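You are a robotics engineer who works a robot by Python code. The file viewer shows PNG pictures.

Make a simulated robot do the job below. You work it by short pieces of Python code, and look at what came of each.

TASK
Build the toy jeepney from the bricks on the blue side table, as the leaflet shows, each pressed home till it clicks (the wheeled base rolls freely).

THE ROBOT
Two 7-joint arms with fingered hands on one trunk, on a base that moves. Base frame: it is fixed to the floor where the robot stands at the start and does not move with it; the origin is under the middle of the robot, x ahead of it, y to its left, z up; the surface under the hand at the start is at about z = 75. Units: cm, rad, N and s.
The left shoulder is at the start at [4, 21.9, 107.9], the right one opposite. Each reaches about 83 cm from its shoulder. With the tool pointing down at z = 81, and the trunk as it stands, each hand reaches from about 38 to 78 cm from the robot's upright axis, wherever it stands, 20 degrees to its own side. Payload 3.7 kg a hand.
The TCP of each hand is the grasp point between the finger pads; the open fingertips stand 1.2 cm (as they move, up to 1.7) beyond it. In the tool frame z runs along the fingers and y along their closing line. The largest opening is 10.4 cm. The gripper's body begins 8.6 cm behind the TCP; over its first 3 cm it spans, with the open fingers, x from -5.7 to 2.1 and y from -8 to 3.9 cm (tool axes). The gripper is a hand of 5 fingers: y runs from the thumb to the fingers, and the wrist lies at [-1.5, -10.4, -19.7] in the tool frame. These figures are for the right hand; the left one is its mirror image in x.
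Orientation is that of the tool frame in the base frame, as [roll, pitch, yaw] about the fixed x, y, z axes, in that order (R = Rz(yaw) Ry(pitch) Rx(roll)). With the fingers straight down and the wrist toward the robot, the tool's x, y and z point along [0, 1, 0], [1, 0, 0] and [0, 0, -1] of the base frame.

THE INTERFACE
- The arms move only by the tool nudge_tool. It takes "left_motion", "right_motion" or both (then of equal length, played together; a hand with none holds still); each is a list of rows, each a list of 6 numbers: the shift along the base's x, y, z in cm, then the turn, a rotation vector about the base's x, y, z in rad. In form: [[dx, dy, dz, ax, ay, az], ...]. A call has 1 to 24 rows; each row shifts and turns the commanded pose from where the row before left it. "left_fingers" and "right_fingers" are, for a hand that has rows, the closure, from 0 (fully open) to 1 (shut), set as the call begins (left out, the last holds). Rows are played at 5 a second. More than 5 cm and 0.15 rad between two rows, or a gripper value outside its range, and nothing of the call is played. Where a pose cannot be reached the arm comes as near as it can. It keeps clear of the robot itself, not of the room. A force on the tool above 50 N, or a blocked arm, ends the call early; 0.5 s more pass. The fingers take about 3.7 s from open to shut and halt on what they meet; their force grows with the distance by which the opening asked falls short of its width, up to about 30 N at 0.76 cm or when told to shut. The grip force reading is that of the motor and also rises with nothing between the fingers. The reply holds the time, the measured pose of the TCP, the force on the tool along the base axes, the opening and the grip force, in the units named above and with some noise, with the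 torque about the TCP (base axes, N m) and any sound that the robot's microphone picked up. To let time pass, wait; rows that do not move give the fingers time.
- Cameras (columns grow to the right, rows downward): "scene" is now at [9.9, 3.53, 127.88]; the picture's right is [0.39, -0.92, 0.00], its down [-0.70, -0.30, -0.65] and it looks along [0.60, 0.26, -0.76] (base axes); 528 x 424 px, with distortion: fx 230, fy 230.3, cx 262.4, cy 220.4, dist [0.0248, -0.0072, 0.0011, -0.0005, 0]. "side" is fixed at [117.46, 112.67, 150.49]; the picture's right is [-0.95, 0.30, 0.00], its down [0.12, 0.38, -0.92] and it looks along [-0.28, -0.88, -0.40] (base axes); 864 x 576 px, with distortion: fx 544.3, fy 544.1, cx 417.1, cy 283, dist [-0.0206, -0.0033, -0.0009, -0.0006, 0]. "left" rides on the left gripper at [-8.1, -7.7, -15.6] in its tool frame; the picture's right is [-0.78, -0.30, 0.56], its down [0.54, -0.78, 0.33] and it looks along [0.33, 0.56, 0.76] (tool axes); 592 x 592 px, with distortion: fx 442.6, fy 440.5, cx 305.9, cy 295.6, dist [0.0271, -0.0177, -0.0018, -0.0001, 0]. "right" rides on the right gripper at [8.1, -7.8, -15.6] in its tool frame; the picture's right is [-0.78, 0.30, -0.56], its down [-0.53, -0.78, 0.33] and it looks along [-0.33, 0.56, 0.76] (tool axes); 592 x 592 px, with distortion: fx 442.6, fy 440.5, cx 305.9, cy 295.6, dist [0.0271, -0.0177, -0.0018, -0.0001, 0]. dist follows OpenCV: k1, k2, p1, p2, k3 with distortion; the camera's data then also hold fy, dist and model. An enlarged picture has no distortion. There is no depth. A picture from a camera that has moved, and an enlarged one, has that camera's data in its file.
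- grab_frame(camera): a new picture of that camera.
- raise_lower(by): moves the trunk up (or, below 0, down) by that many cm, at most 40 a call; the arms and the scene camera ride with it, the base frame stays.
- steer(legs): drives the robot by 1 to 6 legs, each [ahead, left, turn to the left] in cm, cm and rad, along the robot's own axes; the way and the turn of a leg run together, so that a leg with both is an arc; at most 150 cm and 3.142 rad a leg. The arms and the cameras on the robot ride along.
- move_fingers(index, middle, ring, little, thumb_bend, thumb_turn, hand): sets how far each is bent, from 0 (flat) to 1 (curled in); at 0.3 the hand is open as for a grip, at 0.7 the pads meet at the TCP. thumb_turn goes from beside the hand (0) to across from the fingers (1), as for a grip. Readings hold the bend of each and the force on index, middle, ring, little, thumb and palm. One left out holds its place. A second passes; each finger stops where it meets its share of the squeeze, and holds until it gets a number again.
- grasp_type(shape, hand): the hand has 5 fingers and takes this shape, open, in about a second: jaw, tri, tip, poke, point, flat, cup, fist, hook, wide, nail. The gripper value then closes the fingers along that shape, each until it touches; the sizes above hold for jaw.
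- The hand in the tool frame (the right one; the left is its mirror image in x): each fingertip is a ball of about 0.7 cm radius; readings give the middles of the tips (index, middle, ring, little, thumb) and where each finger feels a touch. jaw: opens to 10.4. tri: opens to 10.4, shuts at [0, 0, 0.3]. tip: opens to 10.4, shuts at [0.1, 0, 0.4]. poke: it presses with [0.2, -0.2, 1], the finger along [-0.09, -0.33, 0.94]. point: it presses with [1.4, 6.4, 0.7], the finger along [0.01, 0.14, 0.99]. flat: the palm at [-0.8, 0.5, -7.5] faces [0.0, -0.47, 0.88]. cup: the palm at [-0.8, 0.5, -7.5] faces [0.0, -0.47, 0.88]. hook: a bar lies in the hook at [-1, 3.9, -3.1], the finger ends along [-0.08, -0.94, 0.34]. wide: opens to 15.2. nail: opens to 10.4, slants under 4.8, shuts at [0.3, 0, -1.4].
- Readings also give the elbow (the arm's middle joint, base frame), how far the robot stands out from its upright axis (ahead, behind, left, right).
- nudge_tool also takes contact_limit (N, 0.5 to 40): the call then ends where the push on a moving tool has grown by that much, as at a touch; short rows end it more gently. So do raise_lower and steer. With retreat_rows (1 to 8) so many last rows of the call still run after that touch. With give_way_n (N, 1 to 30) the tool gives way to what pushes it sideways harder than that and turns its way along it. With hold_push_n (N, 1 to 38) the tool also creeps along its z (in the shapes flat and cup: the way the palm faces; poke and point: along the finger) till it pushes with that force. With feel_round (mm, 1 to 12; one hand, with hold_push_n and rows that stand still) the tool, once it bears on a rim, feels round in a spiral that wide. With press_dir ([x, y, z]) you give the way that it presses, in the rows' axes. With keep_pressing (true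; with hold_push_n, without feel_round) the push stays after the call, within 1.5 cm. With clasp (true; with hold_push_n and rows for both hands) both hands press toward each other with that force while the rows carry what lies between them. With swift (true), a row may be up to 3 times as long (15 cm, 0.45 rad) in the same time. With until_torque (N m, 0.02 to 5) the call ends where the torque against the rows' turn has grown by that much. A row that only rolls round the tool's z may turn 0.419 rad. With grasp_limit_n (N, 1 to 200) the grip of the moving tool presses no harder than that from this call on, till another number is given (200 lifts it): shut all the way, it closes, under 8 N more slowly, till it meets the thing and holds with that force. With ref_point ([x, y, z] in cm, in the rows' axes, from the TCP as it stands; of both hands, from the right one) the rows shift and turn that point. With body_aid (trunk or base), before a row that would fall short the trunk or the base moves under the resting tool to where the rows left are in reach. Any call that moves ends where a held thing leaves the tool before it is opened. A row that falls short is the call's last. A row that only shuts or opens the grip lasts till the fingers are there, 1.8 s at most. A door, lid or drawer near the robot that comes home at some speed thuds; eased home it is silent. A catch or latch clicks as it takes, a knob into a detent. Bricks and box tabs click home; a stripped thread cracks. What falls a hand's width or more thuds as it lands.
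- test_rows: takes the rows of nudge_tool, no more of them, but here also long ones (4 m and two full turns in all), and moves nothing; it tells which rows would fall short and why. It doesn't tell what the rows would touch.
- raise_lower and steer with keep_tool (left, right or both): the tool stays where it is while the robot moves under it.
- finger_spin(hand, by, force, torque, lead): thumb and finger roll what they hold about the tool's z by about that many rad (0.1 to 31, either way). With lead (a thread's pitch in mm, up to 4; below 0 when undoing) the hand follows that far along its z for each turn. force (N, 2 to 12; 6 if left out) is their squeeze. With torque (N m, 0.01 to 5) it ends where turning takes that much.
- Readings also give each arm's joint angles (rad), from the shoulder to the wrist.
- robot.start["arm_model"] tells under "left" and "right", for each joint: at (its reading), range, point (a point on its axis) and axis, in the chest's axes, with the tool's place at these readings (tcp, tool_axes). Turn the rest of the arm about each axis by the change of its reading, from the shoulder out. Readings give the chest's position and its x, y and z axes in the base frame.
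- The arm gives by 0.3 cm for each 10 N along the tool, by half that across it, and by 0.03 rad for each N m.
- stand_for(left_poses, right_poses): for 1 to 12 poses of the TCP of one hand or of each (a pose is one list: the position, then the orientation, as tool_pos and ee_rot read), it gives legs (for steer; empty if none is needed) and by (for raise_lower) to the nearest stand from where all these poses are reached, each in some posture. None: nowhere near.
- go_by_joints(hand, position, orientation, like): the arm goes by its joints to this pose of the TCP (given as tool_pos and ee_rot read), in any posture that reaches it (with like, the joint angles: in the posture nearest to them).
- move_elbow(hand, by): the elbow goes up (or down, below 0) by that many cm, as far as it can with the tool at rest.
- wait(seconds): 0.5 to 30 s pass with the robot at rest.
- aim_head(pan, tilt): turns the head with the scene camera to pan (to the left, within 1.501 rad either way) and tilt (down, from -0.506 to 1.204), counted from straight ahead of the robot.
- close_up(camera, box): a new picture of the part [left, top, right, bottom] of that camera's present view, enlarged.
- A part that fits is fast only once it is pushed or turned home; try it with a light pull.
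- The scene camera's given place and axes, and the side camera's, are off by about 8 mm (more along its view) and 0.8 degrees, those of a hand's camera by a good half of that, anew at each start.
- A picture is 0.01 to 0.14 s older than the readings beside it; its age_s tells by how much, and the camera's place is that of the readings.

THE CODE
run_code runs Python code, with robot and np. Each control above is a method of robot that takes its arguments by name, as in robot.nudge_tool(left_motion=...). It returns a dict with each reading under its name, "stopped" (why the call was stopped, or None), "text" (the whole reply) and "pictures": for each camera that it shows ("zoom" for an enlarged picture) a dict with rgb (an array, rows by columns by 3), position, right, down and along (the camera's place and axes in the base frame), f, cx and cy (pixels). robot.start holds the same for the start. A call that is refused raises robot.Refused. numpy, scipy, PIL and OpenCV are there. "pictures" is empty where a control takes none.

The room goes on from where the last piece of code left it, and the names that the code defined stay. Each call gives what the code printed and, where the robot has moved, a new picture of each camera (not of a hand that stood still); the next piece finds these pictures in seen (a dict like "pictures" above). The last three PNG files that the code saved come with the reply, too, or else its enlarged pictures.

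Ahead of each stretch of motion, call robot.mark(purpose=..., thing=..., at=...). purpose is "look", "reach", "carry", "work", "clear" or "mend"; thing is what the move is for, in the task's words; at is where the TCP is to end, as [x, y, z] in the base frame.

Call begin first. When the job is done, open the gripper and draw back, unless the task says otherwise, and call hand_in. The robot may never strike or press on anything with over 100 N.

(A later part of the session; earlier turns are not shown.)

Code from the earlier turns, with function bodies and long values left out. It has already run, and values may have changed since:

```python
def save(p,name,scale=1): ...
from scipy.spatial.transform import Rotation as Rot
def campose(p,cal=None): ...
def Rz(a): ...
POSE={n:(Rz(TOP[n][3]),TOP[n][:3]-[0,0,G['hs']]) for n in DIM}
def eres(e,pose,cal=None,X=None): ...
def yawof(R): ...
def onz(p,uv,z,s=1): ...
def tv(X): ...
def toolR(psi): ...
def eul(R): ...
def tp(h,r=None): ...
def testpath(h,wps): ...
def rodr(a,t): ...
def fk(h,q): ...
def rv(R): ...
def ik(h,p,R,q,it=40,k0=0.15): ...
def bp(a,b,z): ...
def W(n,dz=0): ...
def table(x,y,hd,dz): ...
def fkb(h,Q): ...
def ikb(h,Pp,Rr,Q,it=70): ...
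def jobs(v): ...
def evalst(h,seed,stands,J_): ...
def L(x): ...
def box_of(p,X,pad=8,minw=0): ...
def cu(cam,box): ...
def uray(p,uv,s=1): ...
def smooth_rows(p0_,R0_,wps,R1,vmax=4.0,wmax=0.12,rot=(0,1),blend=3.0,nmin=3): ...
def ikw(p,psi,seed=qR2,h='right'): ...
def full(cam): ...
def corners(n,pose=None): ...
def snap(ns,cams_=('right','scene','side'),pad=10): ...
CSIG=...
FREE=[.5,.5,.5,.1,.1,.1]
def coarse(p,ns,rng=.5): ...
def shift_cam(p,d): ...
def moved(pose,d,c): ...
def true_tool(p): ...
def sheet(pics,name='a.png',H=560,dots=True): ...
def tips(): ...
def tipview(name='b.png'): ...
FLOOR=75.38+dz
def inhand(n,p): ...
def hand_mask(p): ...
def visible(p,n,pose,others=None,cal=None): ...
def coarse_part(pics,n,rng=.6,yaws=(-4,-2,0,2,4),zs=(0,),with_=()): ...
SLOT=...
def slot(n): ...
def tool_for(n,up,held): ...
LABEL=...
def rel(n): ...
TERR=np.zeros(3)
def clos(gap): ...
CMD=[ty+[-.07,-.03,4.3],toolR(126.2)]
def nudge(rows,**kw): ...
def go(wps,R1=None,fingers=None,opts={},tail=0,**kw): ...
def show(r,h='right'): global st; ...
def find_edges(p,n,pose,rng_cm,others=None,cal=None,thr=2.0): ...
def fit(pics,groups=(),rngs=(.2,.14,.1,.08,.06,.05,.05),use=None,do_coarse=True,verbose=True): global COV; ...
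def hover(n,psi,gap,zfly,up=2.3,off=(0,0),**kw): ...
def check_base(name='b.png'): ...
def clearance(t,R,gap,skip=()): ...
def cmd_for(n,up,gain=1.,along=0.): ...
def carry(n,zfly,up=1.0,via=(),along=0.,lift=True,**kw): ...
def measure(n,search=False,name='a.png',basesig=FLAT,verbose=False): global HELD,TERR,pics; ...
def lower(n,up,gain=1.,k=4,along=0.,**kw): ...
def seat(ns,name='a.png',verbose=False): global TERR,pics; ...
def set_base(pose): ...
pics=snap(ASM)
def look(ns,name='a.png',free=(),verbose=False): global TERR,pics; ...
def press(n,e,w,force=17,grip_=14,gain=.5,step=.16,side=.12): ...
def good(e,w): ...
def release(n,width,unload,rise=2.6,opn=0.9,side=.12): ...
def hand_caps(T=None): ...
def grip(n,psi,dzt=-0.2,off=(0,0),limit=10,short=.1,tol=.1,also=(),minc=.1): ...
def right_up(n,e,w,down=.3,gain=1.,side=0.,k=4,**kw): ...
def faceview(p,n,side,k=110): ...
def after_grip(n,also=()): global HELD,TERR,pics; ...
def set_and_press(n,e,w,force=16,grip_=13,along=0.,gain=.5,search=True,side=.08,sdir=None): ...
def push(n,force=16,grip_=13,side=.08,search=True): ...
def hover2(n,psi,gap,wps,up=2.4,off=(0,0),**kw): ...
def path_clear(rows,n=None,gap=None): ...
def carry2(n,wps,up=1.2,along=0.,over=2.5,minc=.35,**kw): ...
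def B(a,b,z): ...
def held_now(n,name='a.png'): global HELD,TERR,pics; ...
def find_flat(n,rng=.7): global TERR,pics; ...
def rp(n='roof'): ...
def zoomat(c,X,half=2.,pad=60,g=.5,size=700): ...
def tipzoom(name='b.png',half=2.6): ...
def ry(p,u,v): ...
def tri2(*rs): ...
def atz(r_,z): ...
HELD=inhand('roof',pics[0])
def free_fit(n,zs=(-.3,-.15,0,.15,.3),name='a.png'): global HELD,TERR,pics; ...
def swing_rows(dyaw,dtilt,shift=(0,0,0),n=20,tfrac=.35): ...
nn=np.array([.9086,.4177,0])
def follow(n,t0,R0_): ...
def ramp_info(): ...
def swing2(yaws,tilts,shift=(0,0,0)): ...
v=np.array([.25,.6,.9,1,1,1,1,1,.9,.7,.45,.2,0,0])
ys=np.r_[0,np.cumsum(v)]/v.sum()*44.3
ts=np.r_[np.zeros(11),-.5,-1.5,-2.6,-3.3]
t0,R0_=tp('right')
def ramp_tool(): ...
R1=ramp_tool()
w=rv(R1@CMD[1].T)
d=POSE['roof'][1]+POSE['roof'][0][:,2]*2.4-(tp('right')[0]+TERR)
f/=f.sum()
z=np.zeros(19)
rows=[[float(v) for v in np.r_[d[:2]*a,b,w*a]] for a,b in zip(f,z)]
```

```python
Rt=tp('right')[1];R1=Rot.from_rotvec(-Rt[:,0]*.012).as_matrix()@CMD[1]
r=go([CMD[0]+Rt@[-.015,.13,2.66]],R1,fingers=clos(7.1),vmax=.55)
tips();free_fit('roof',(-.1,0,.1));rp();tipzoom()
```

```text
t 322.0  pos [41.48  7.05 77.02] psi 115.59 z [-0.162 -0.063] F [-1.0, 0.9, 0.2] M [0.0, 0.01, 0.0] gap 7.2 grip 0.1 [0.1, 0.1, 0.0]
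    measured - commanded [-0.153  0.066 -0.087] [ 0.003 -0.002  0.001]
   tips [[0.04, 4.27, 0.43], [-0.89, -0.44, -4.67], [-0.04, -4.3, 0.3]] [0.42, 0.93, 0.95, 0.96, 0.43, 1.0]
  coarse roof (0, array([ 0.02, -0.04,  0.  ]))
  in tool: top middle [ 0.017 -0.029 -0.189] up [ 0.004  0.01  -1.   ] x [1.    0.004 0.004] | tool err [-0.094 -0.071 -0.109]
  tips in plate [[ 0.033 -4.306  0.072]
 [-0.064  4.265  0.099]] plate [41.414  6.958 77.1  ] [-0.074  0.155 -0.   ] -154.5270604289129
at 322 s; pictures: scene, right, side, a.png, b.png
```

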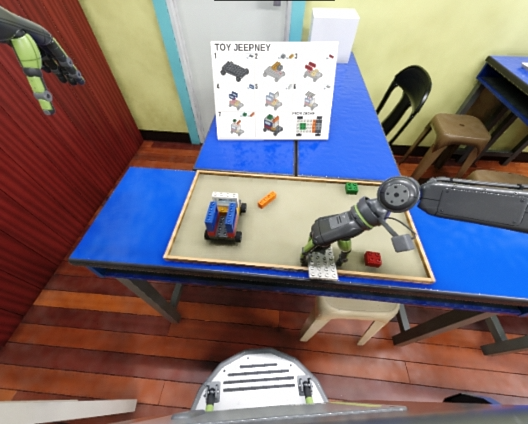

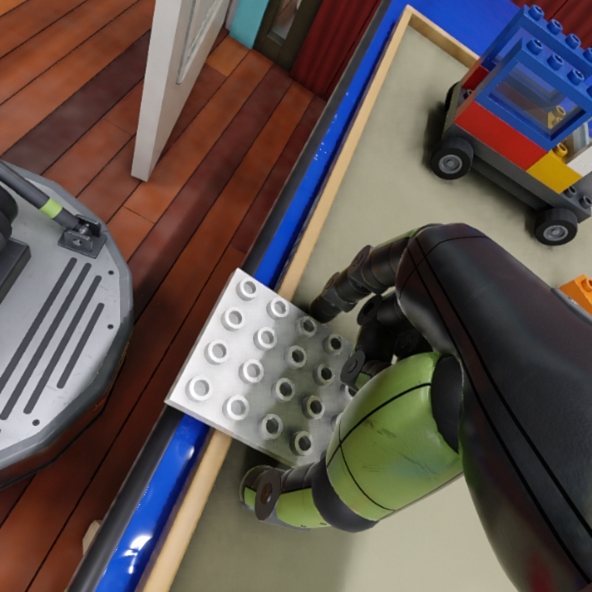

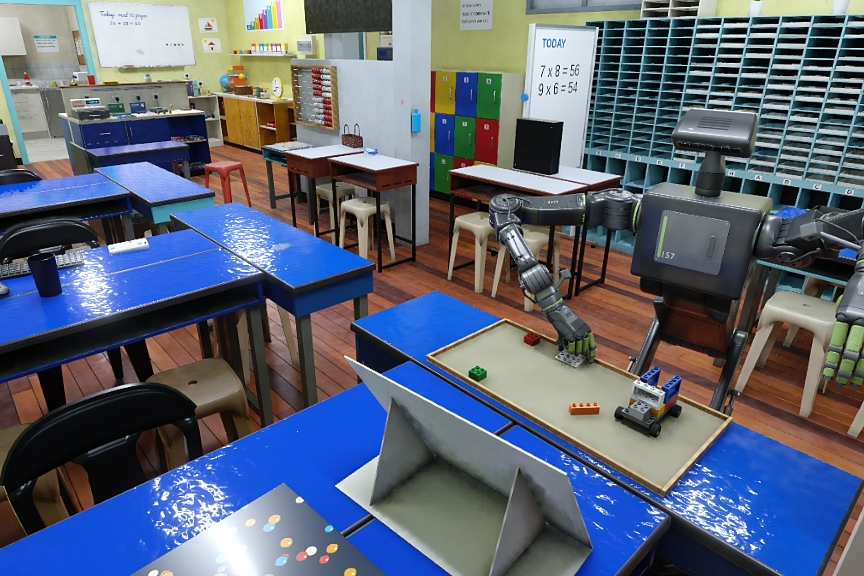

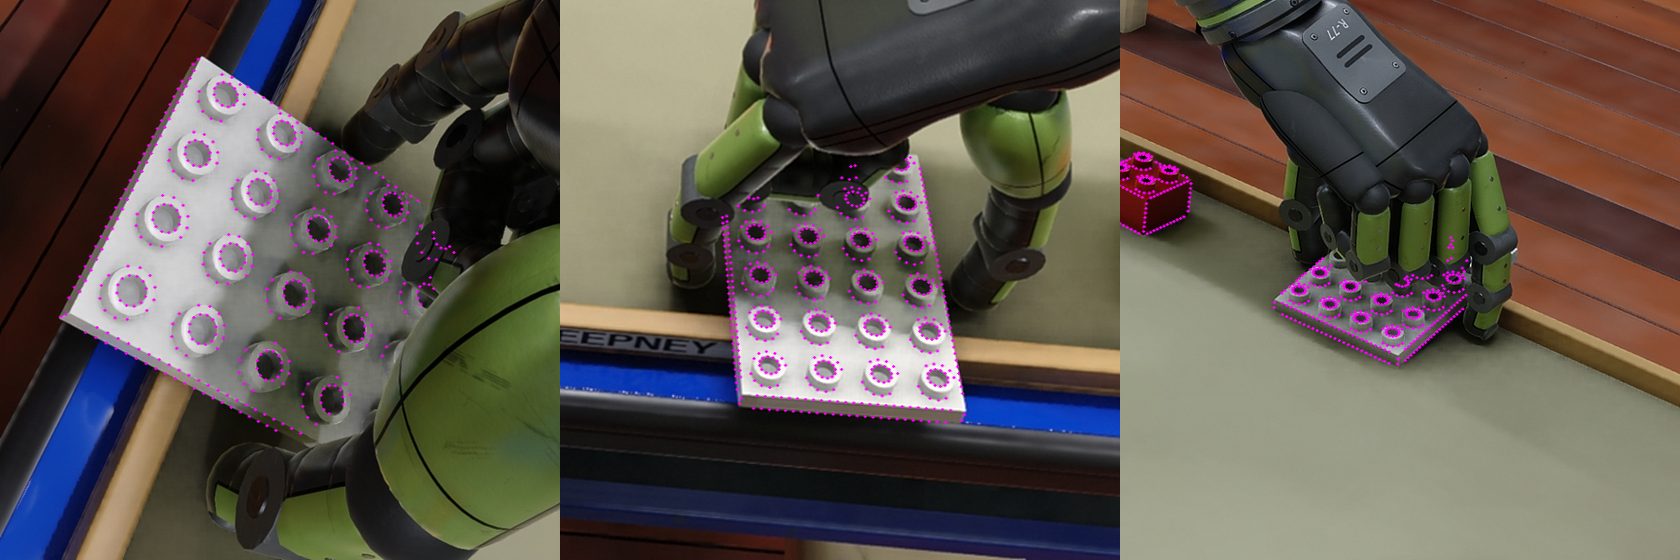

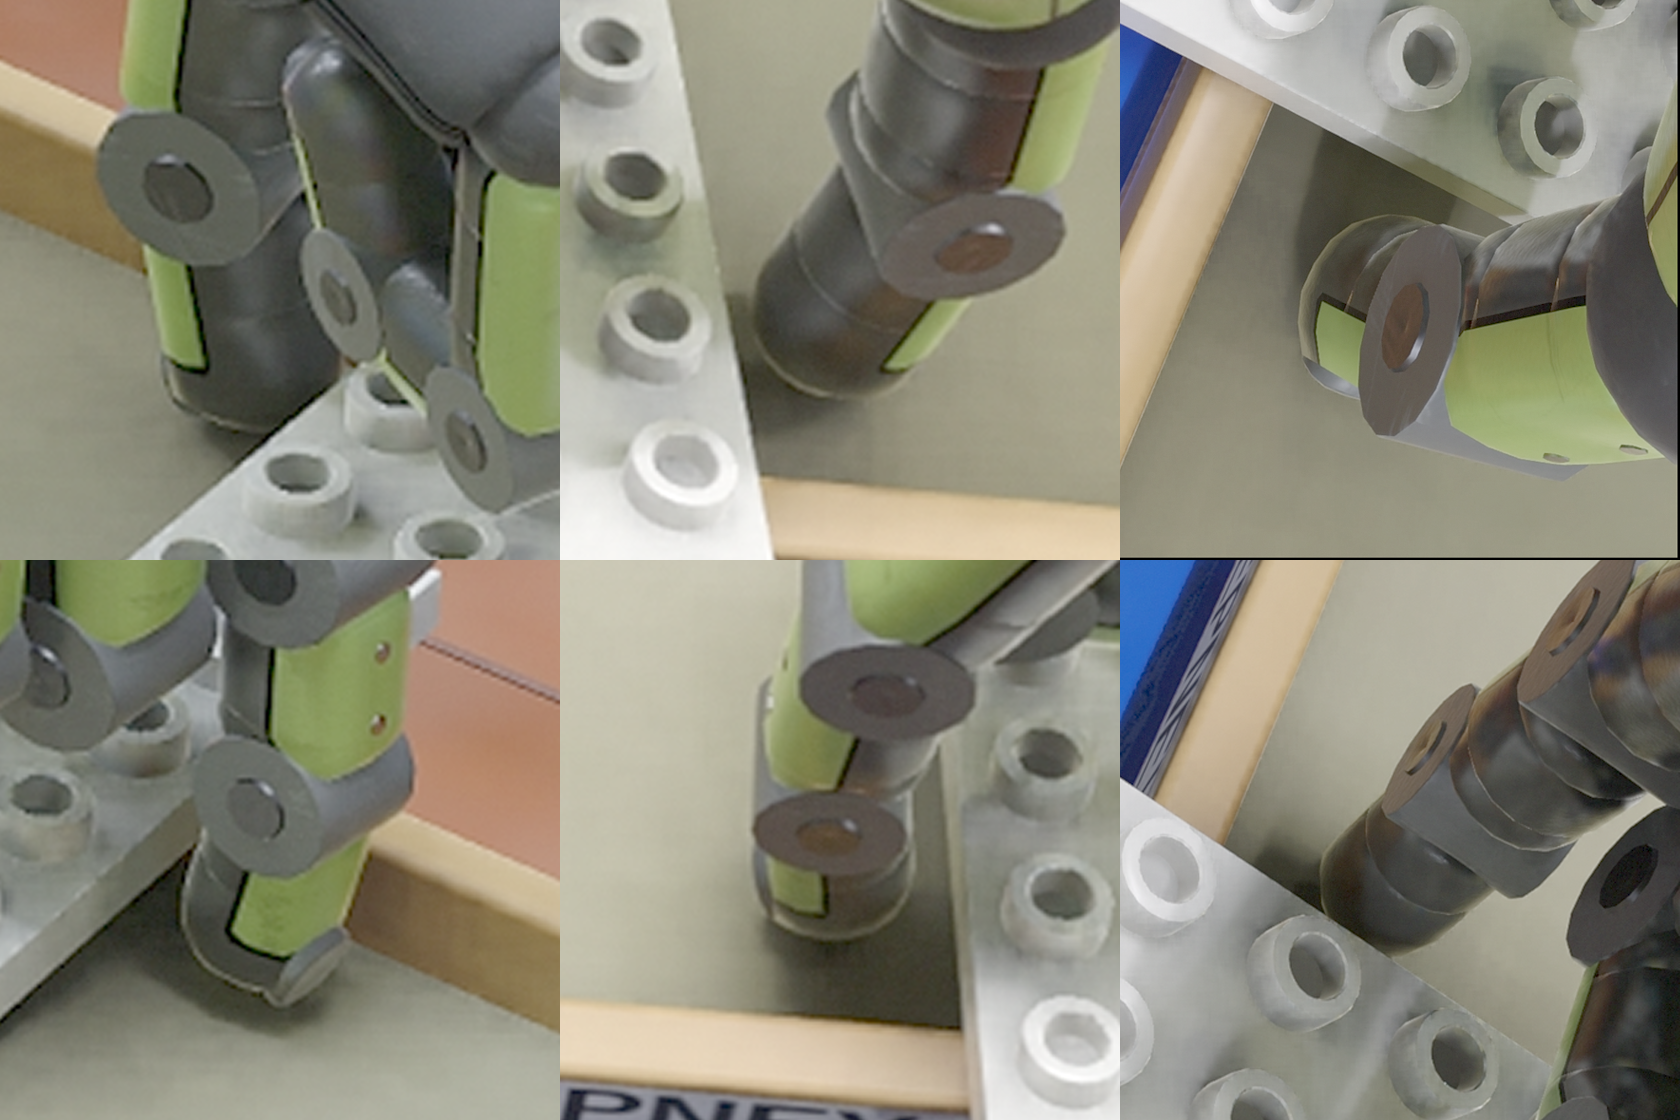

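```python
r=nudge([[0]*6],right_fingers=1.0,grasp_limit_n=5)
tips();free_fit('roof',(-.1,0,.1));rp();ramp_info();tipzoom()
```

```text
t 323.3  pos [41.48  7.05 77.03] psi 115.59 z [-0.162 -0.063] F [0.02, 0.15, 0.0] M [-0.02, 0.0, 0.0] gap 6.1 grip 4.9 [4.1, 0.0, 4.1]
    right_touch : [[0.02, 3.26, 0.37], None, None, None, [-0.02, -3.25, 0.29]]
    measured - commanded [-0.153  0.066 -0.077] [ 0.003 -0.002  0.001]
   tips [[-0.09, 3.71, 0.37], [-0.9, -0.46, -5.08], [0.02, -3.78, 0.35]] [0.47, 0.95, 0.98, 0.98, 0.46, 1.0]
  coarse roof (0, array([ 0.08, -0.04,  0.  ]))
  in tool: top middle [-0.004 -0.075 -0.188] up [ 0.005  0.009 -1.   ] x [1.    0.    0.005] | tool err [-0.093 -0.069 -0.113]
  tips in plate [[-0.089 -3.791  0.125]
 [ 0.031  3.699  0.059]] plate [41.454  6.927 77.101] [-0.073  0.155 -0.   ] -154.3353155626651
  low edge z [-0.004 -0.008 -0.012] from rim [6.345 6.398 6.452] tilt [ 9.812 -0.076] yaw 205.6646844373349
at 323 s; pictures: scene, right, side, a.png, b.png
```

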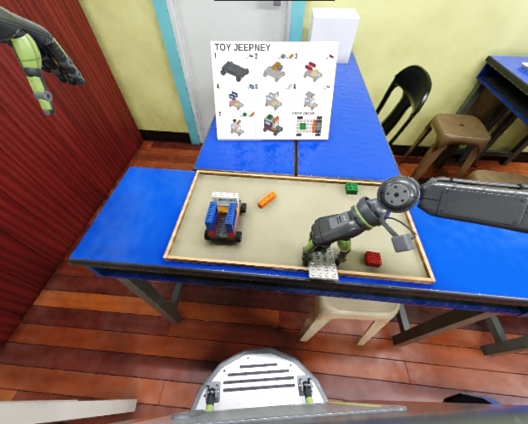

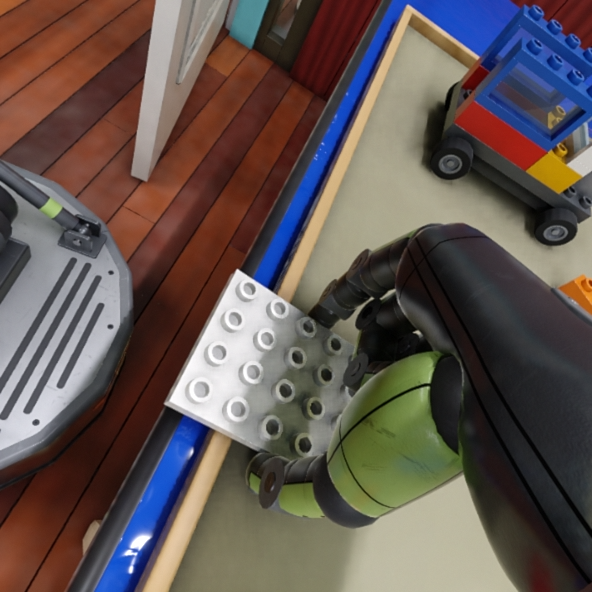

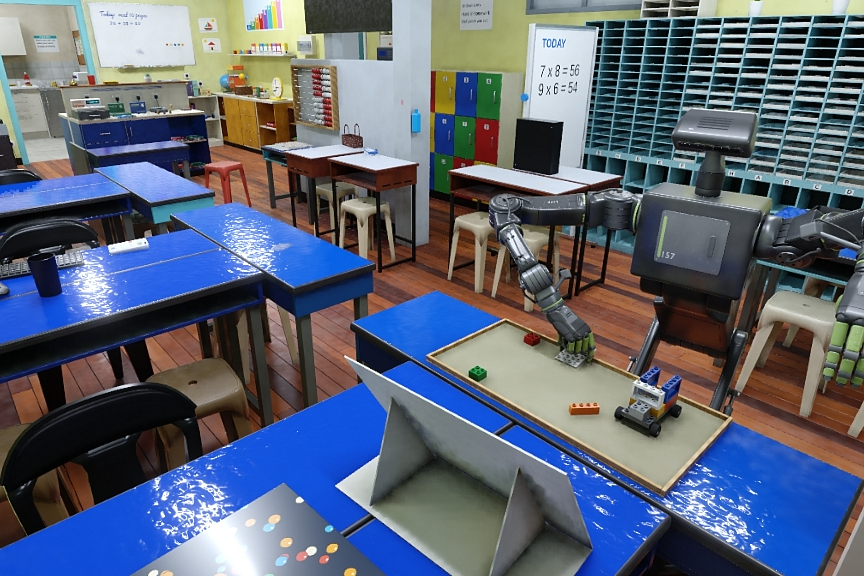

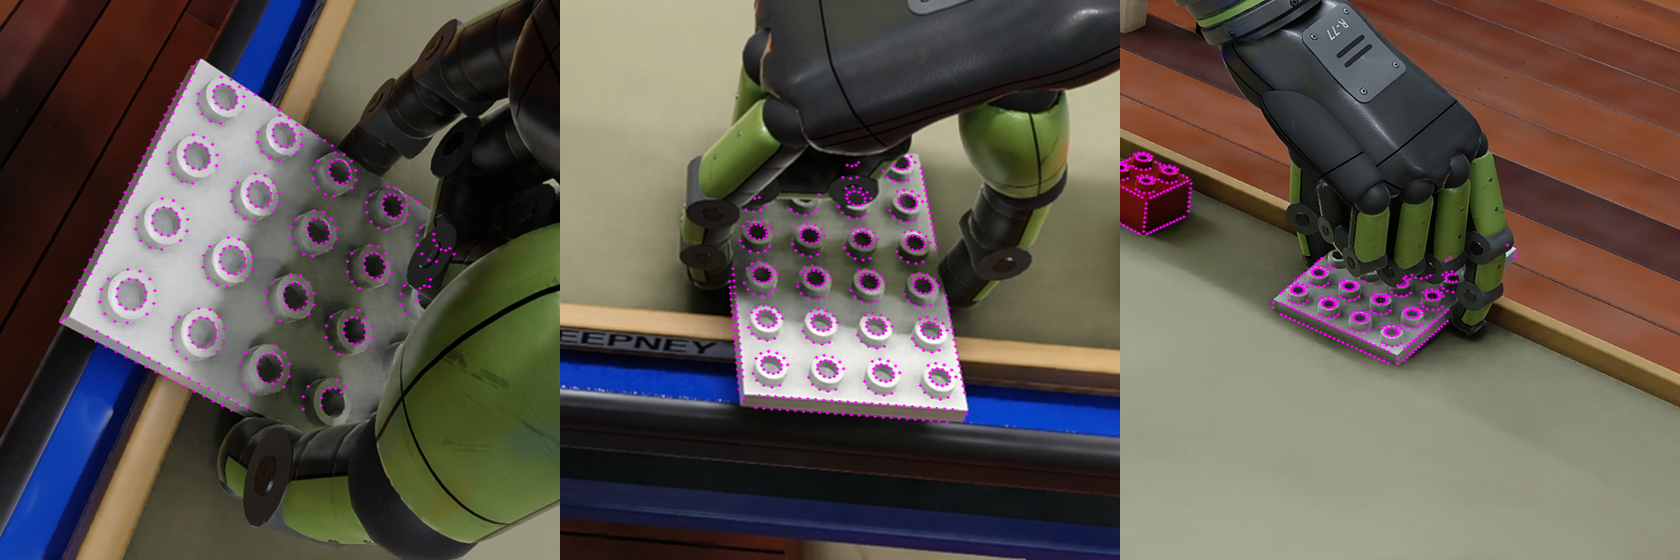

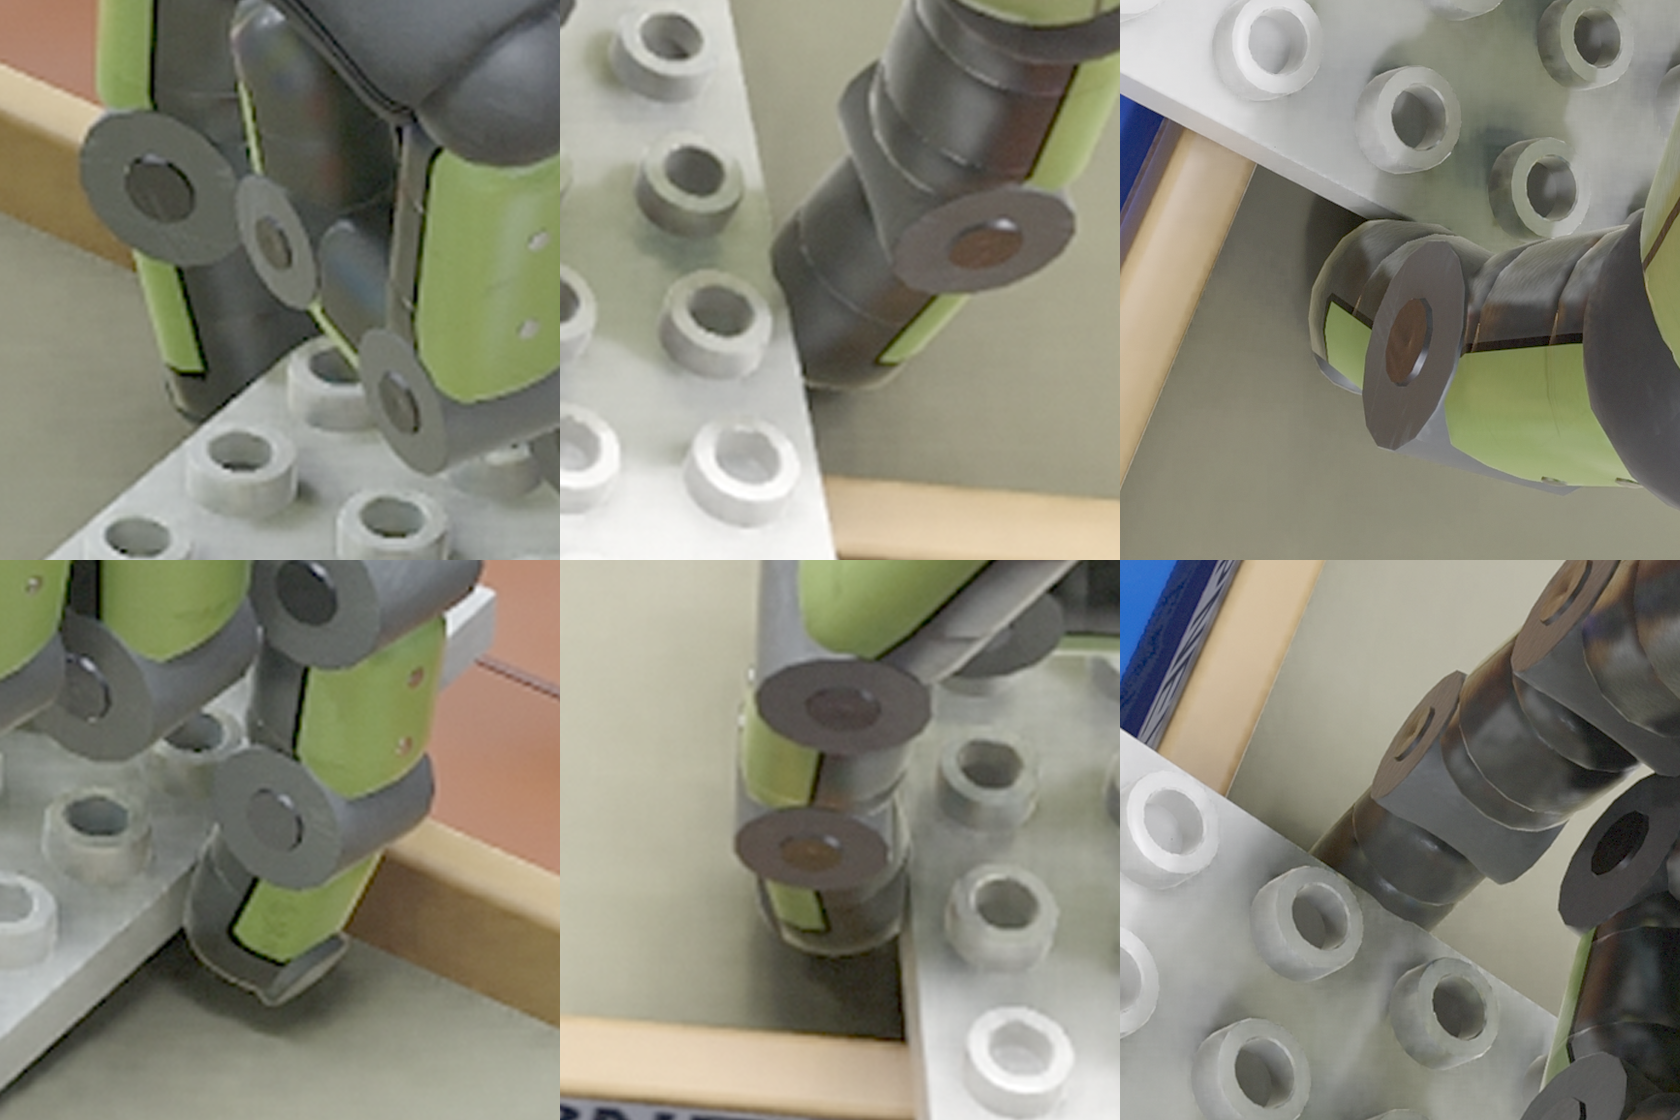

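```python
SLOT['roof']=(-1.6,0,6.4,180);tt,Rt=tool_for('roof',0,HELD);print(tt,yawof(Rt)-90)
robot.mark(purpose='carry',thing=LABEL['roof'],at=L(tt));t0,R0_=tp('right');w=rv(cmd_for('roof',1)[1]@CMD[1].T)
r=nudge([np.r_[nn[:2]*a*2.2,b,w*a*.6] for a,b in zip((0,0,.15,.3,.35,.2),(.15,.35,.45,.35,.2,.1))])
tips();follow('roof',t0,R0_);free_fit('roof',(-.15,0,.15));rp();ramp_info()
```

```text
[38.458 33.098 85.079] -245.01930551294228
t 325.0  pos [43.61  8.01 78.55] psi 115.24 z [-0.07  -0.022] F [-0.5, 0.3, -0.4] M [0.01, -0.01, -0.01] gap 6.1 grip 5.2 [4.1, 0.0, 4.0]
    right_touch : [[0.04, 3.26, 0.41], None, None, None, [0.03, -3.18, 0.32]]
    measured - commanded [-0.022  0.107 -0.157] [ 0.002 -0.001  0.003]
   tips [[-0.09, 3.71, 0.37], [-0.91, -0.28, -5.66], [0.02, -3.78, 0.35]] [0.47, 1.0, 1.0, 1.0, 0.46, 1.0]
  coarse roof (0, array([-0.16, -0.04,  0.  ]))
  in tool: top middle [ 0.174  0.041 -0.17 ] up [ 0.009  0.004 -1.   ] x [1.    0.008 0.009] | tool err [-0.031 -0.059 -0.041]
  tips in plate [[-0.239 -3.674  0.121]
 [-0.172  3.817  0.095]] plate [43.417  7.917 78.691] [-0.024  0.06  -0.   ] -155.08571007440122
  low edge z [2.094 2.082 2.069] from rim [8.712 8.724 8.736] tilt [ 3.716 -0.228] yaw 204.91428992559878
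at 325 s; pictures: scene, right, side, a.png
```

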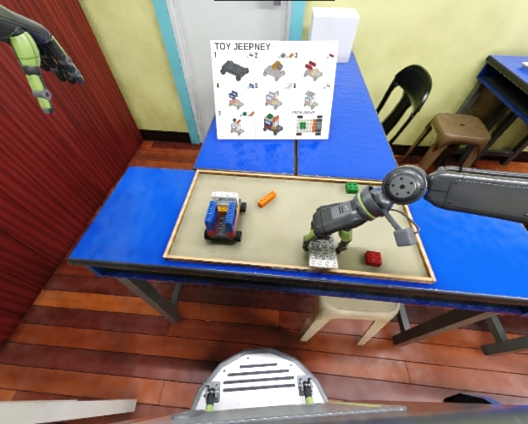

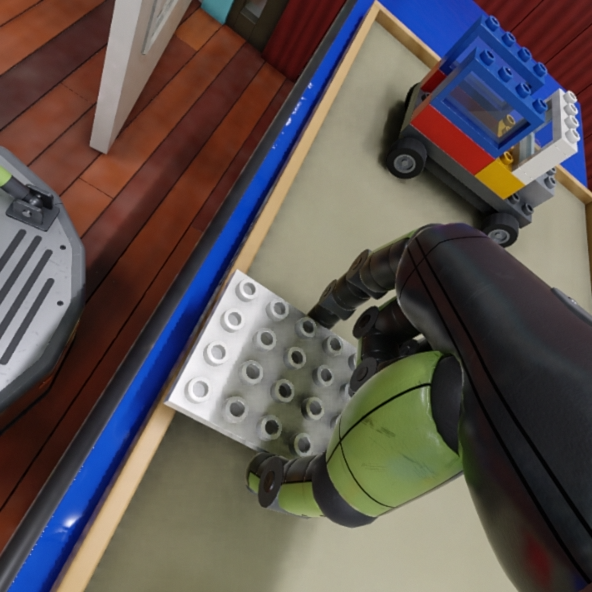

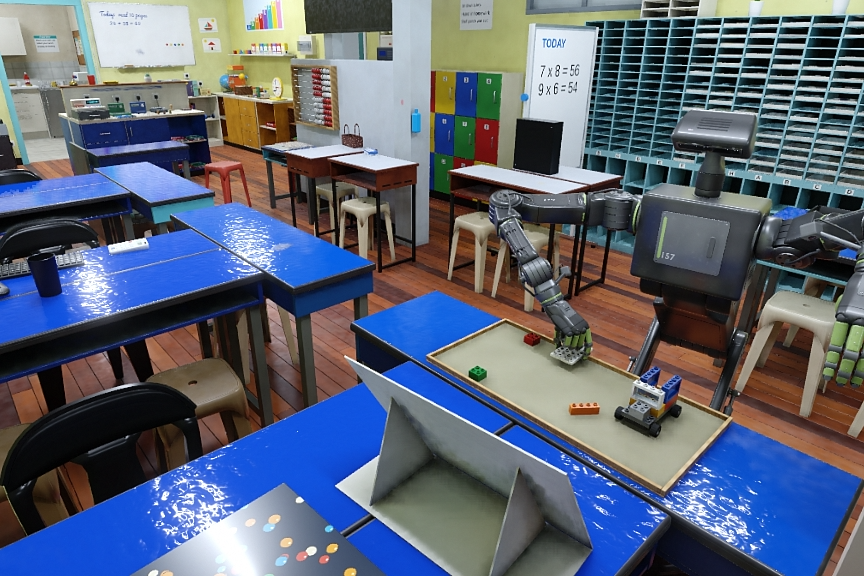

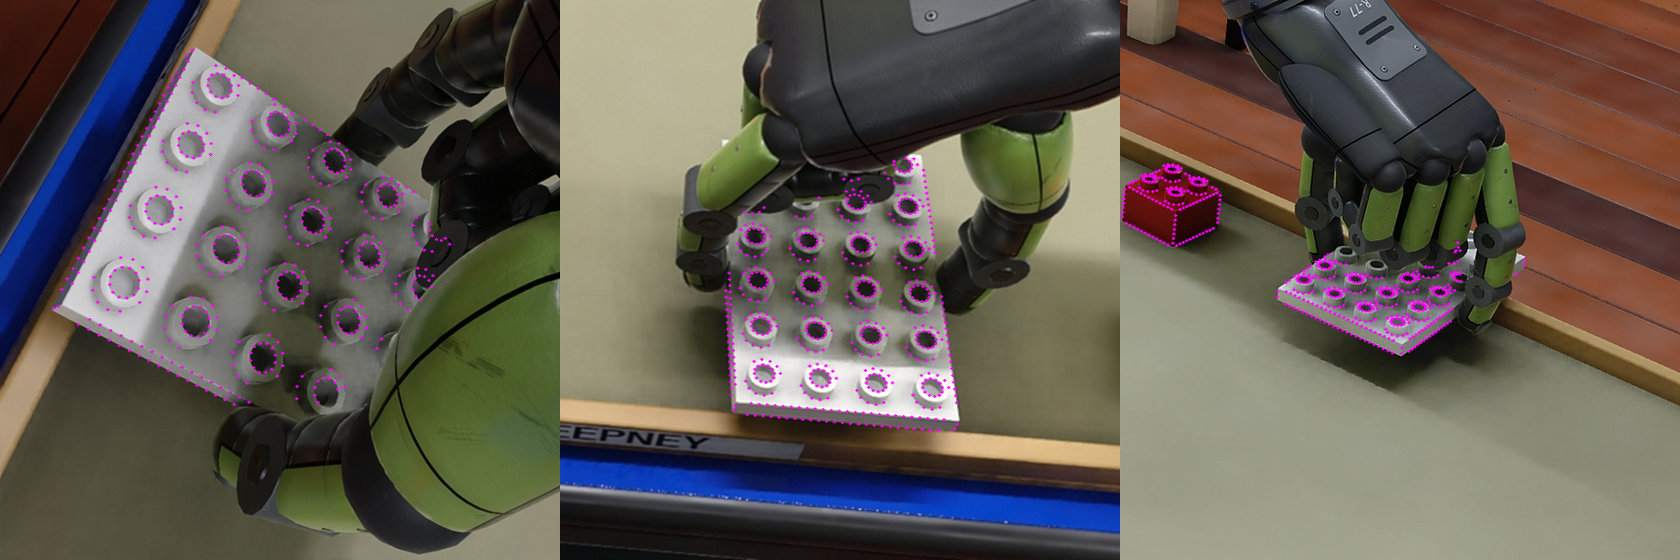

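```python
save(pics[0],'b.png',2)
```

```text
at 325 s; pictures: b.png
```

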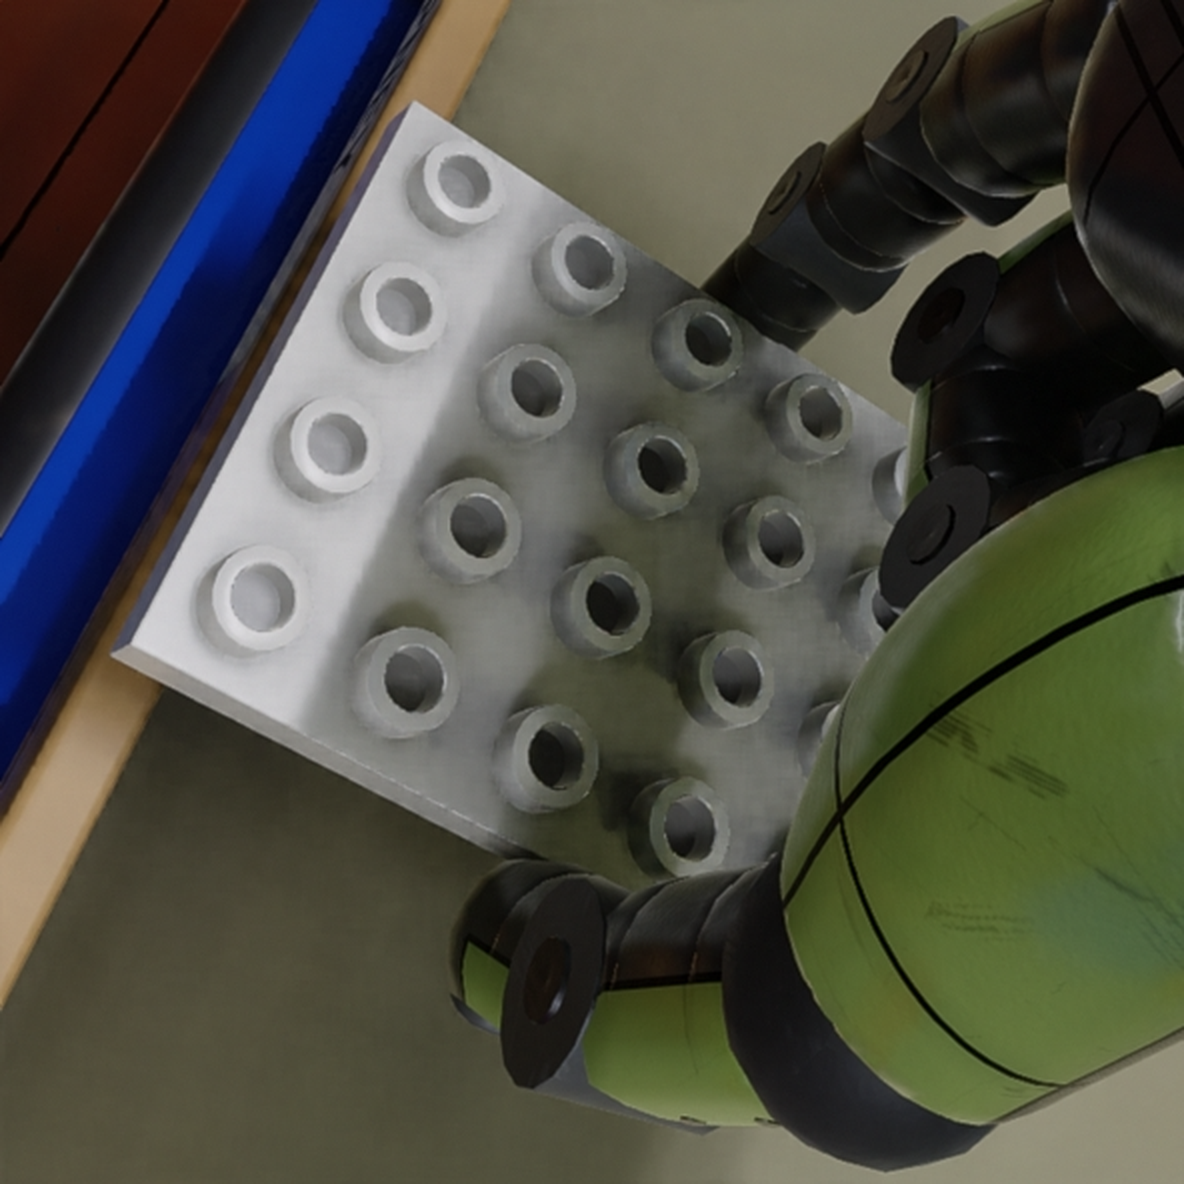

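```python
def score(p,n):
    e=find_edges(p,n,POSE[n],.05)
    if not e: return 0
    d=eres(e,POSE[n])/e['ppc'];return float((e['w']*np.exp(-.5*(d/.018)**2)).sum())
def hand_fit(p,n,verbose=True):
    """the part's pose in the hand picture alone, best of several starts; the camera stays"""
    P0=POSE[n];Rc=campose(p)[1];out=[];keep=CSIG['right'];CSIG['right']=[1e-4]*3+[1e-6]*3
    for a in(-.16,0,.16):
        for b in(-.16,0,.16):
            q=dict(p);q['acc']=np.zeros(6);POSE[n]=(P0[0],P0[1]+Rc@[a,b,0]);fit([q],[([n],FREE)],use=[n],do_coarse=False,verbose=False,rngs=(.1,.08,.06,.05,.05));out.append((score(q,n),POSE[n]))
    CSIG['right']=keep;out.sort(key=lambda x:-x[0]);POSE[n]=out[0][1]
    if verbose: print('  scores',[round(o[0]) for o in out],'shift',POSE[n][1]-P0[1])
    return P0
print([round(score(p,'roof')) for p in pics])
P0=hand_fit(pics[0],'roof');HELD=inhand('roof',pics[0]);sheet(pics[:1],'b.png');POSE['roof']=P0
t,R=tp('right');TERR=P0[1]-R@HELD[1]-t;print(TERR)
```

```text
[377, 418, 268]
  scores [379, 208, 197, 194, 185, 181, 148, 132, 100] shift [ 0.001  0.003 -0.005]
  in tool: top middle [ 0.172  0.044 -0.165] up [ 0.01   0.002 -1.   ] x [1.    0.008 0.01 ] | tool err [-0.031 -0.059 -0.041]
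[-0.031 -0.063 -0.036]
at 325 s; pictures: b.png
```

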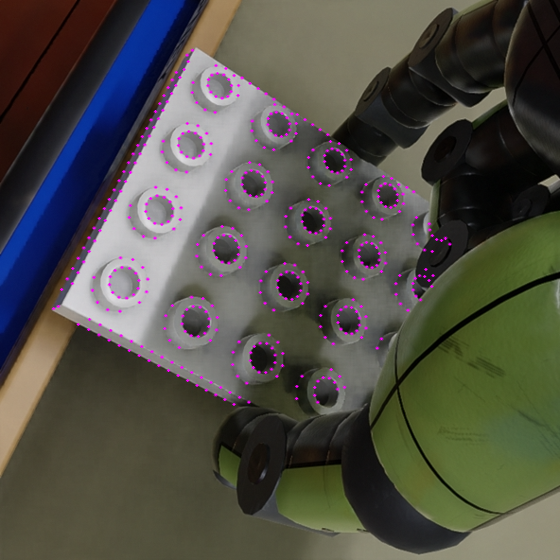

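```python
r=carry2('roof',[np.array([42.4,18.5,88.2])],up=1.1,over=2.2,vmax=2.8,rot=(.02,.6))
tips();e,w=measure('roof',True);print([round(score(p,'roof')) for p in pics])
```

```text
14 rows; way {'hand-blueL': (0.48, 13), 'hand-blueR': (0.44, 13), 'blueL': (0.66, 13), 'blueR': (0.68, 13), 'ws': (0.67, 13)} place {'blueL': (-0.11, 10), 'blueR': (-0.19, 0), 'ws': (1.49, 3)}
t 328.1  pos [38.62 33.27 86.27] psi 115.30 z [-0.014  0.006] F [-0.9, -0.3, 0.1] M [0.04, 0.02, 0.0] gap 6.1 grip 4.9 [4.1, 0.0, 4.0]
    right_touch : [[0.03, 3.26, 0.4], None, None, None, [-0.02, -3.17, 0.28]]
    measured - commanded [-0.101  0.25  -0.123] [0.006 0.002 0.003]
   tips [[-0.09, 3.71, 0.37], [-0.91, -0.28, -5.66], [0.02, -3.78, 0.35]] [0.47, 1.0, 1.0, 1.0, 0.46, 1.0]
  coarse base (0, array([0.02, 0.02, 0.  ]))
  coarse roof (0, array([ 0.12, -0.12,  0.  ]))
  in tool: top middle [ 0.125 -0.138 -0.222] up [ 0.014  0.009 -1.   ] x [1.    0.007 0.014] | tool err [-0.152  0.018 -0.119]
  roof off its place (along, across, up) [-0.04   0.107  1.106] turn deg [ 0.214 -0.154  0.053] | base [39.946 33.703 78.865] 24.97
[371, 443, 303]
at 328 s; pictures: scene, right, side, a.png
```

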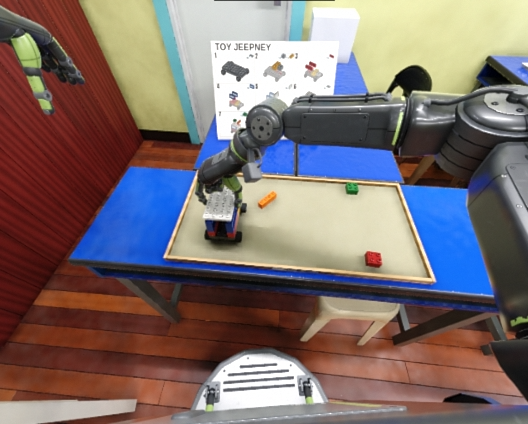

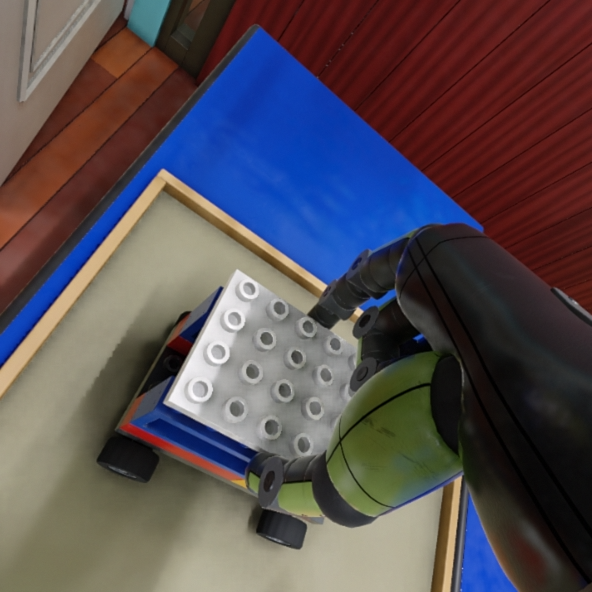

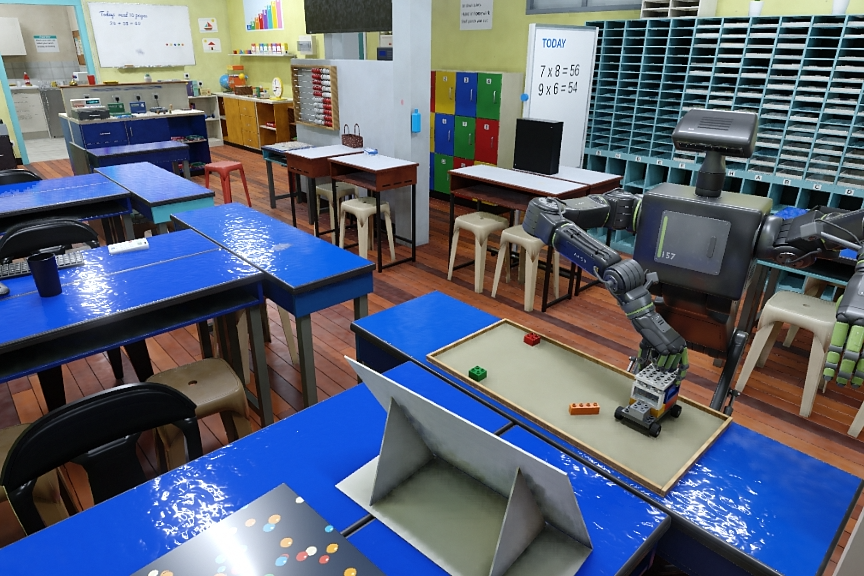

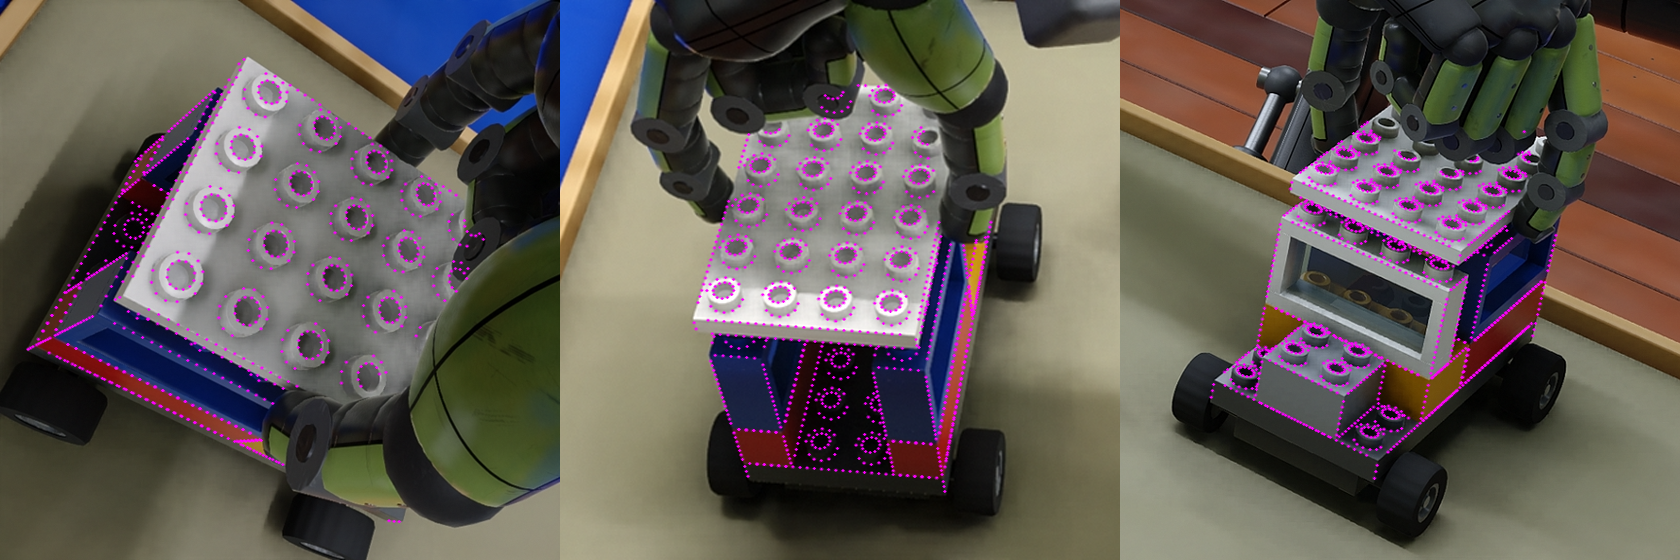

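```python
r=lower('roof',.56,gain=.7);e,w=measure('roof',True);print([round(score(p,'roof')) for p in pics])
```

```text
t 329.4  pos [38.58 33.02 85.73] psi 115.24 z [-0.006 -0.004] F [-0.4, 0.0, 0.5] M [-0.01, -0.01, 0.01] gap 6.1 grip 5.1 [4.1, 0.0, 4.1]
    right_touch : [[-0.03, 3.23, 0.41], None, None, None, [-0.05, -3.19, 0.34]]
    measured - commanded [-0.222  0.079 -0.116] [-0.001 -0.006  0.003]
  coarse base (0, array([0.02, 0.02, 0.  ]))
  coarse roof (0, array([0.06, 0.06, 0.  ]))
  in tool: top middle [ 0.032 -0.058 -0.153] up [ 0.011  0.006 -1.   ] x [1.    0.007 0.011] | tool err [-0.102  0.008 -0.073]
  roof off its place (along, across, up) [-0.047 -0.056  0.544] turn deg [-0.333 -0.288  0.022] | base [39.944 33.703 78.865] 24.97
[369, 444, 314]
at 329 s; pictures: scene, right, side, a.png
```

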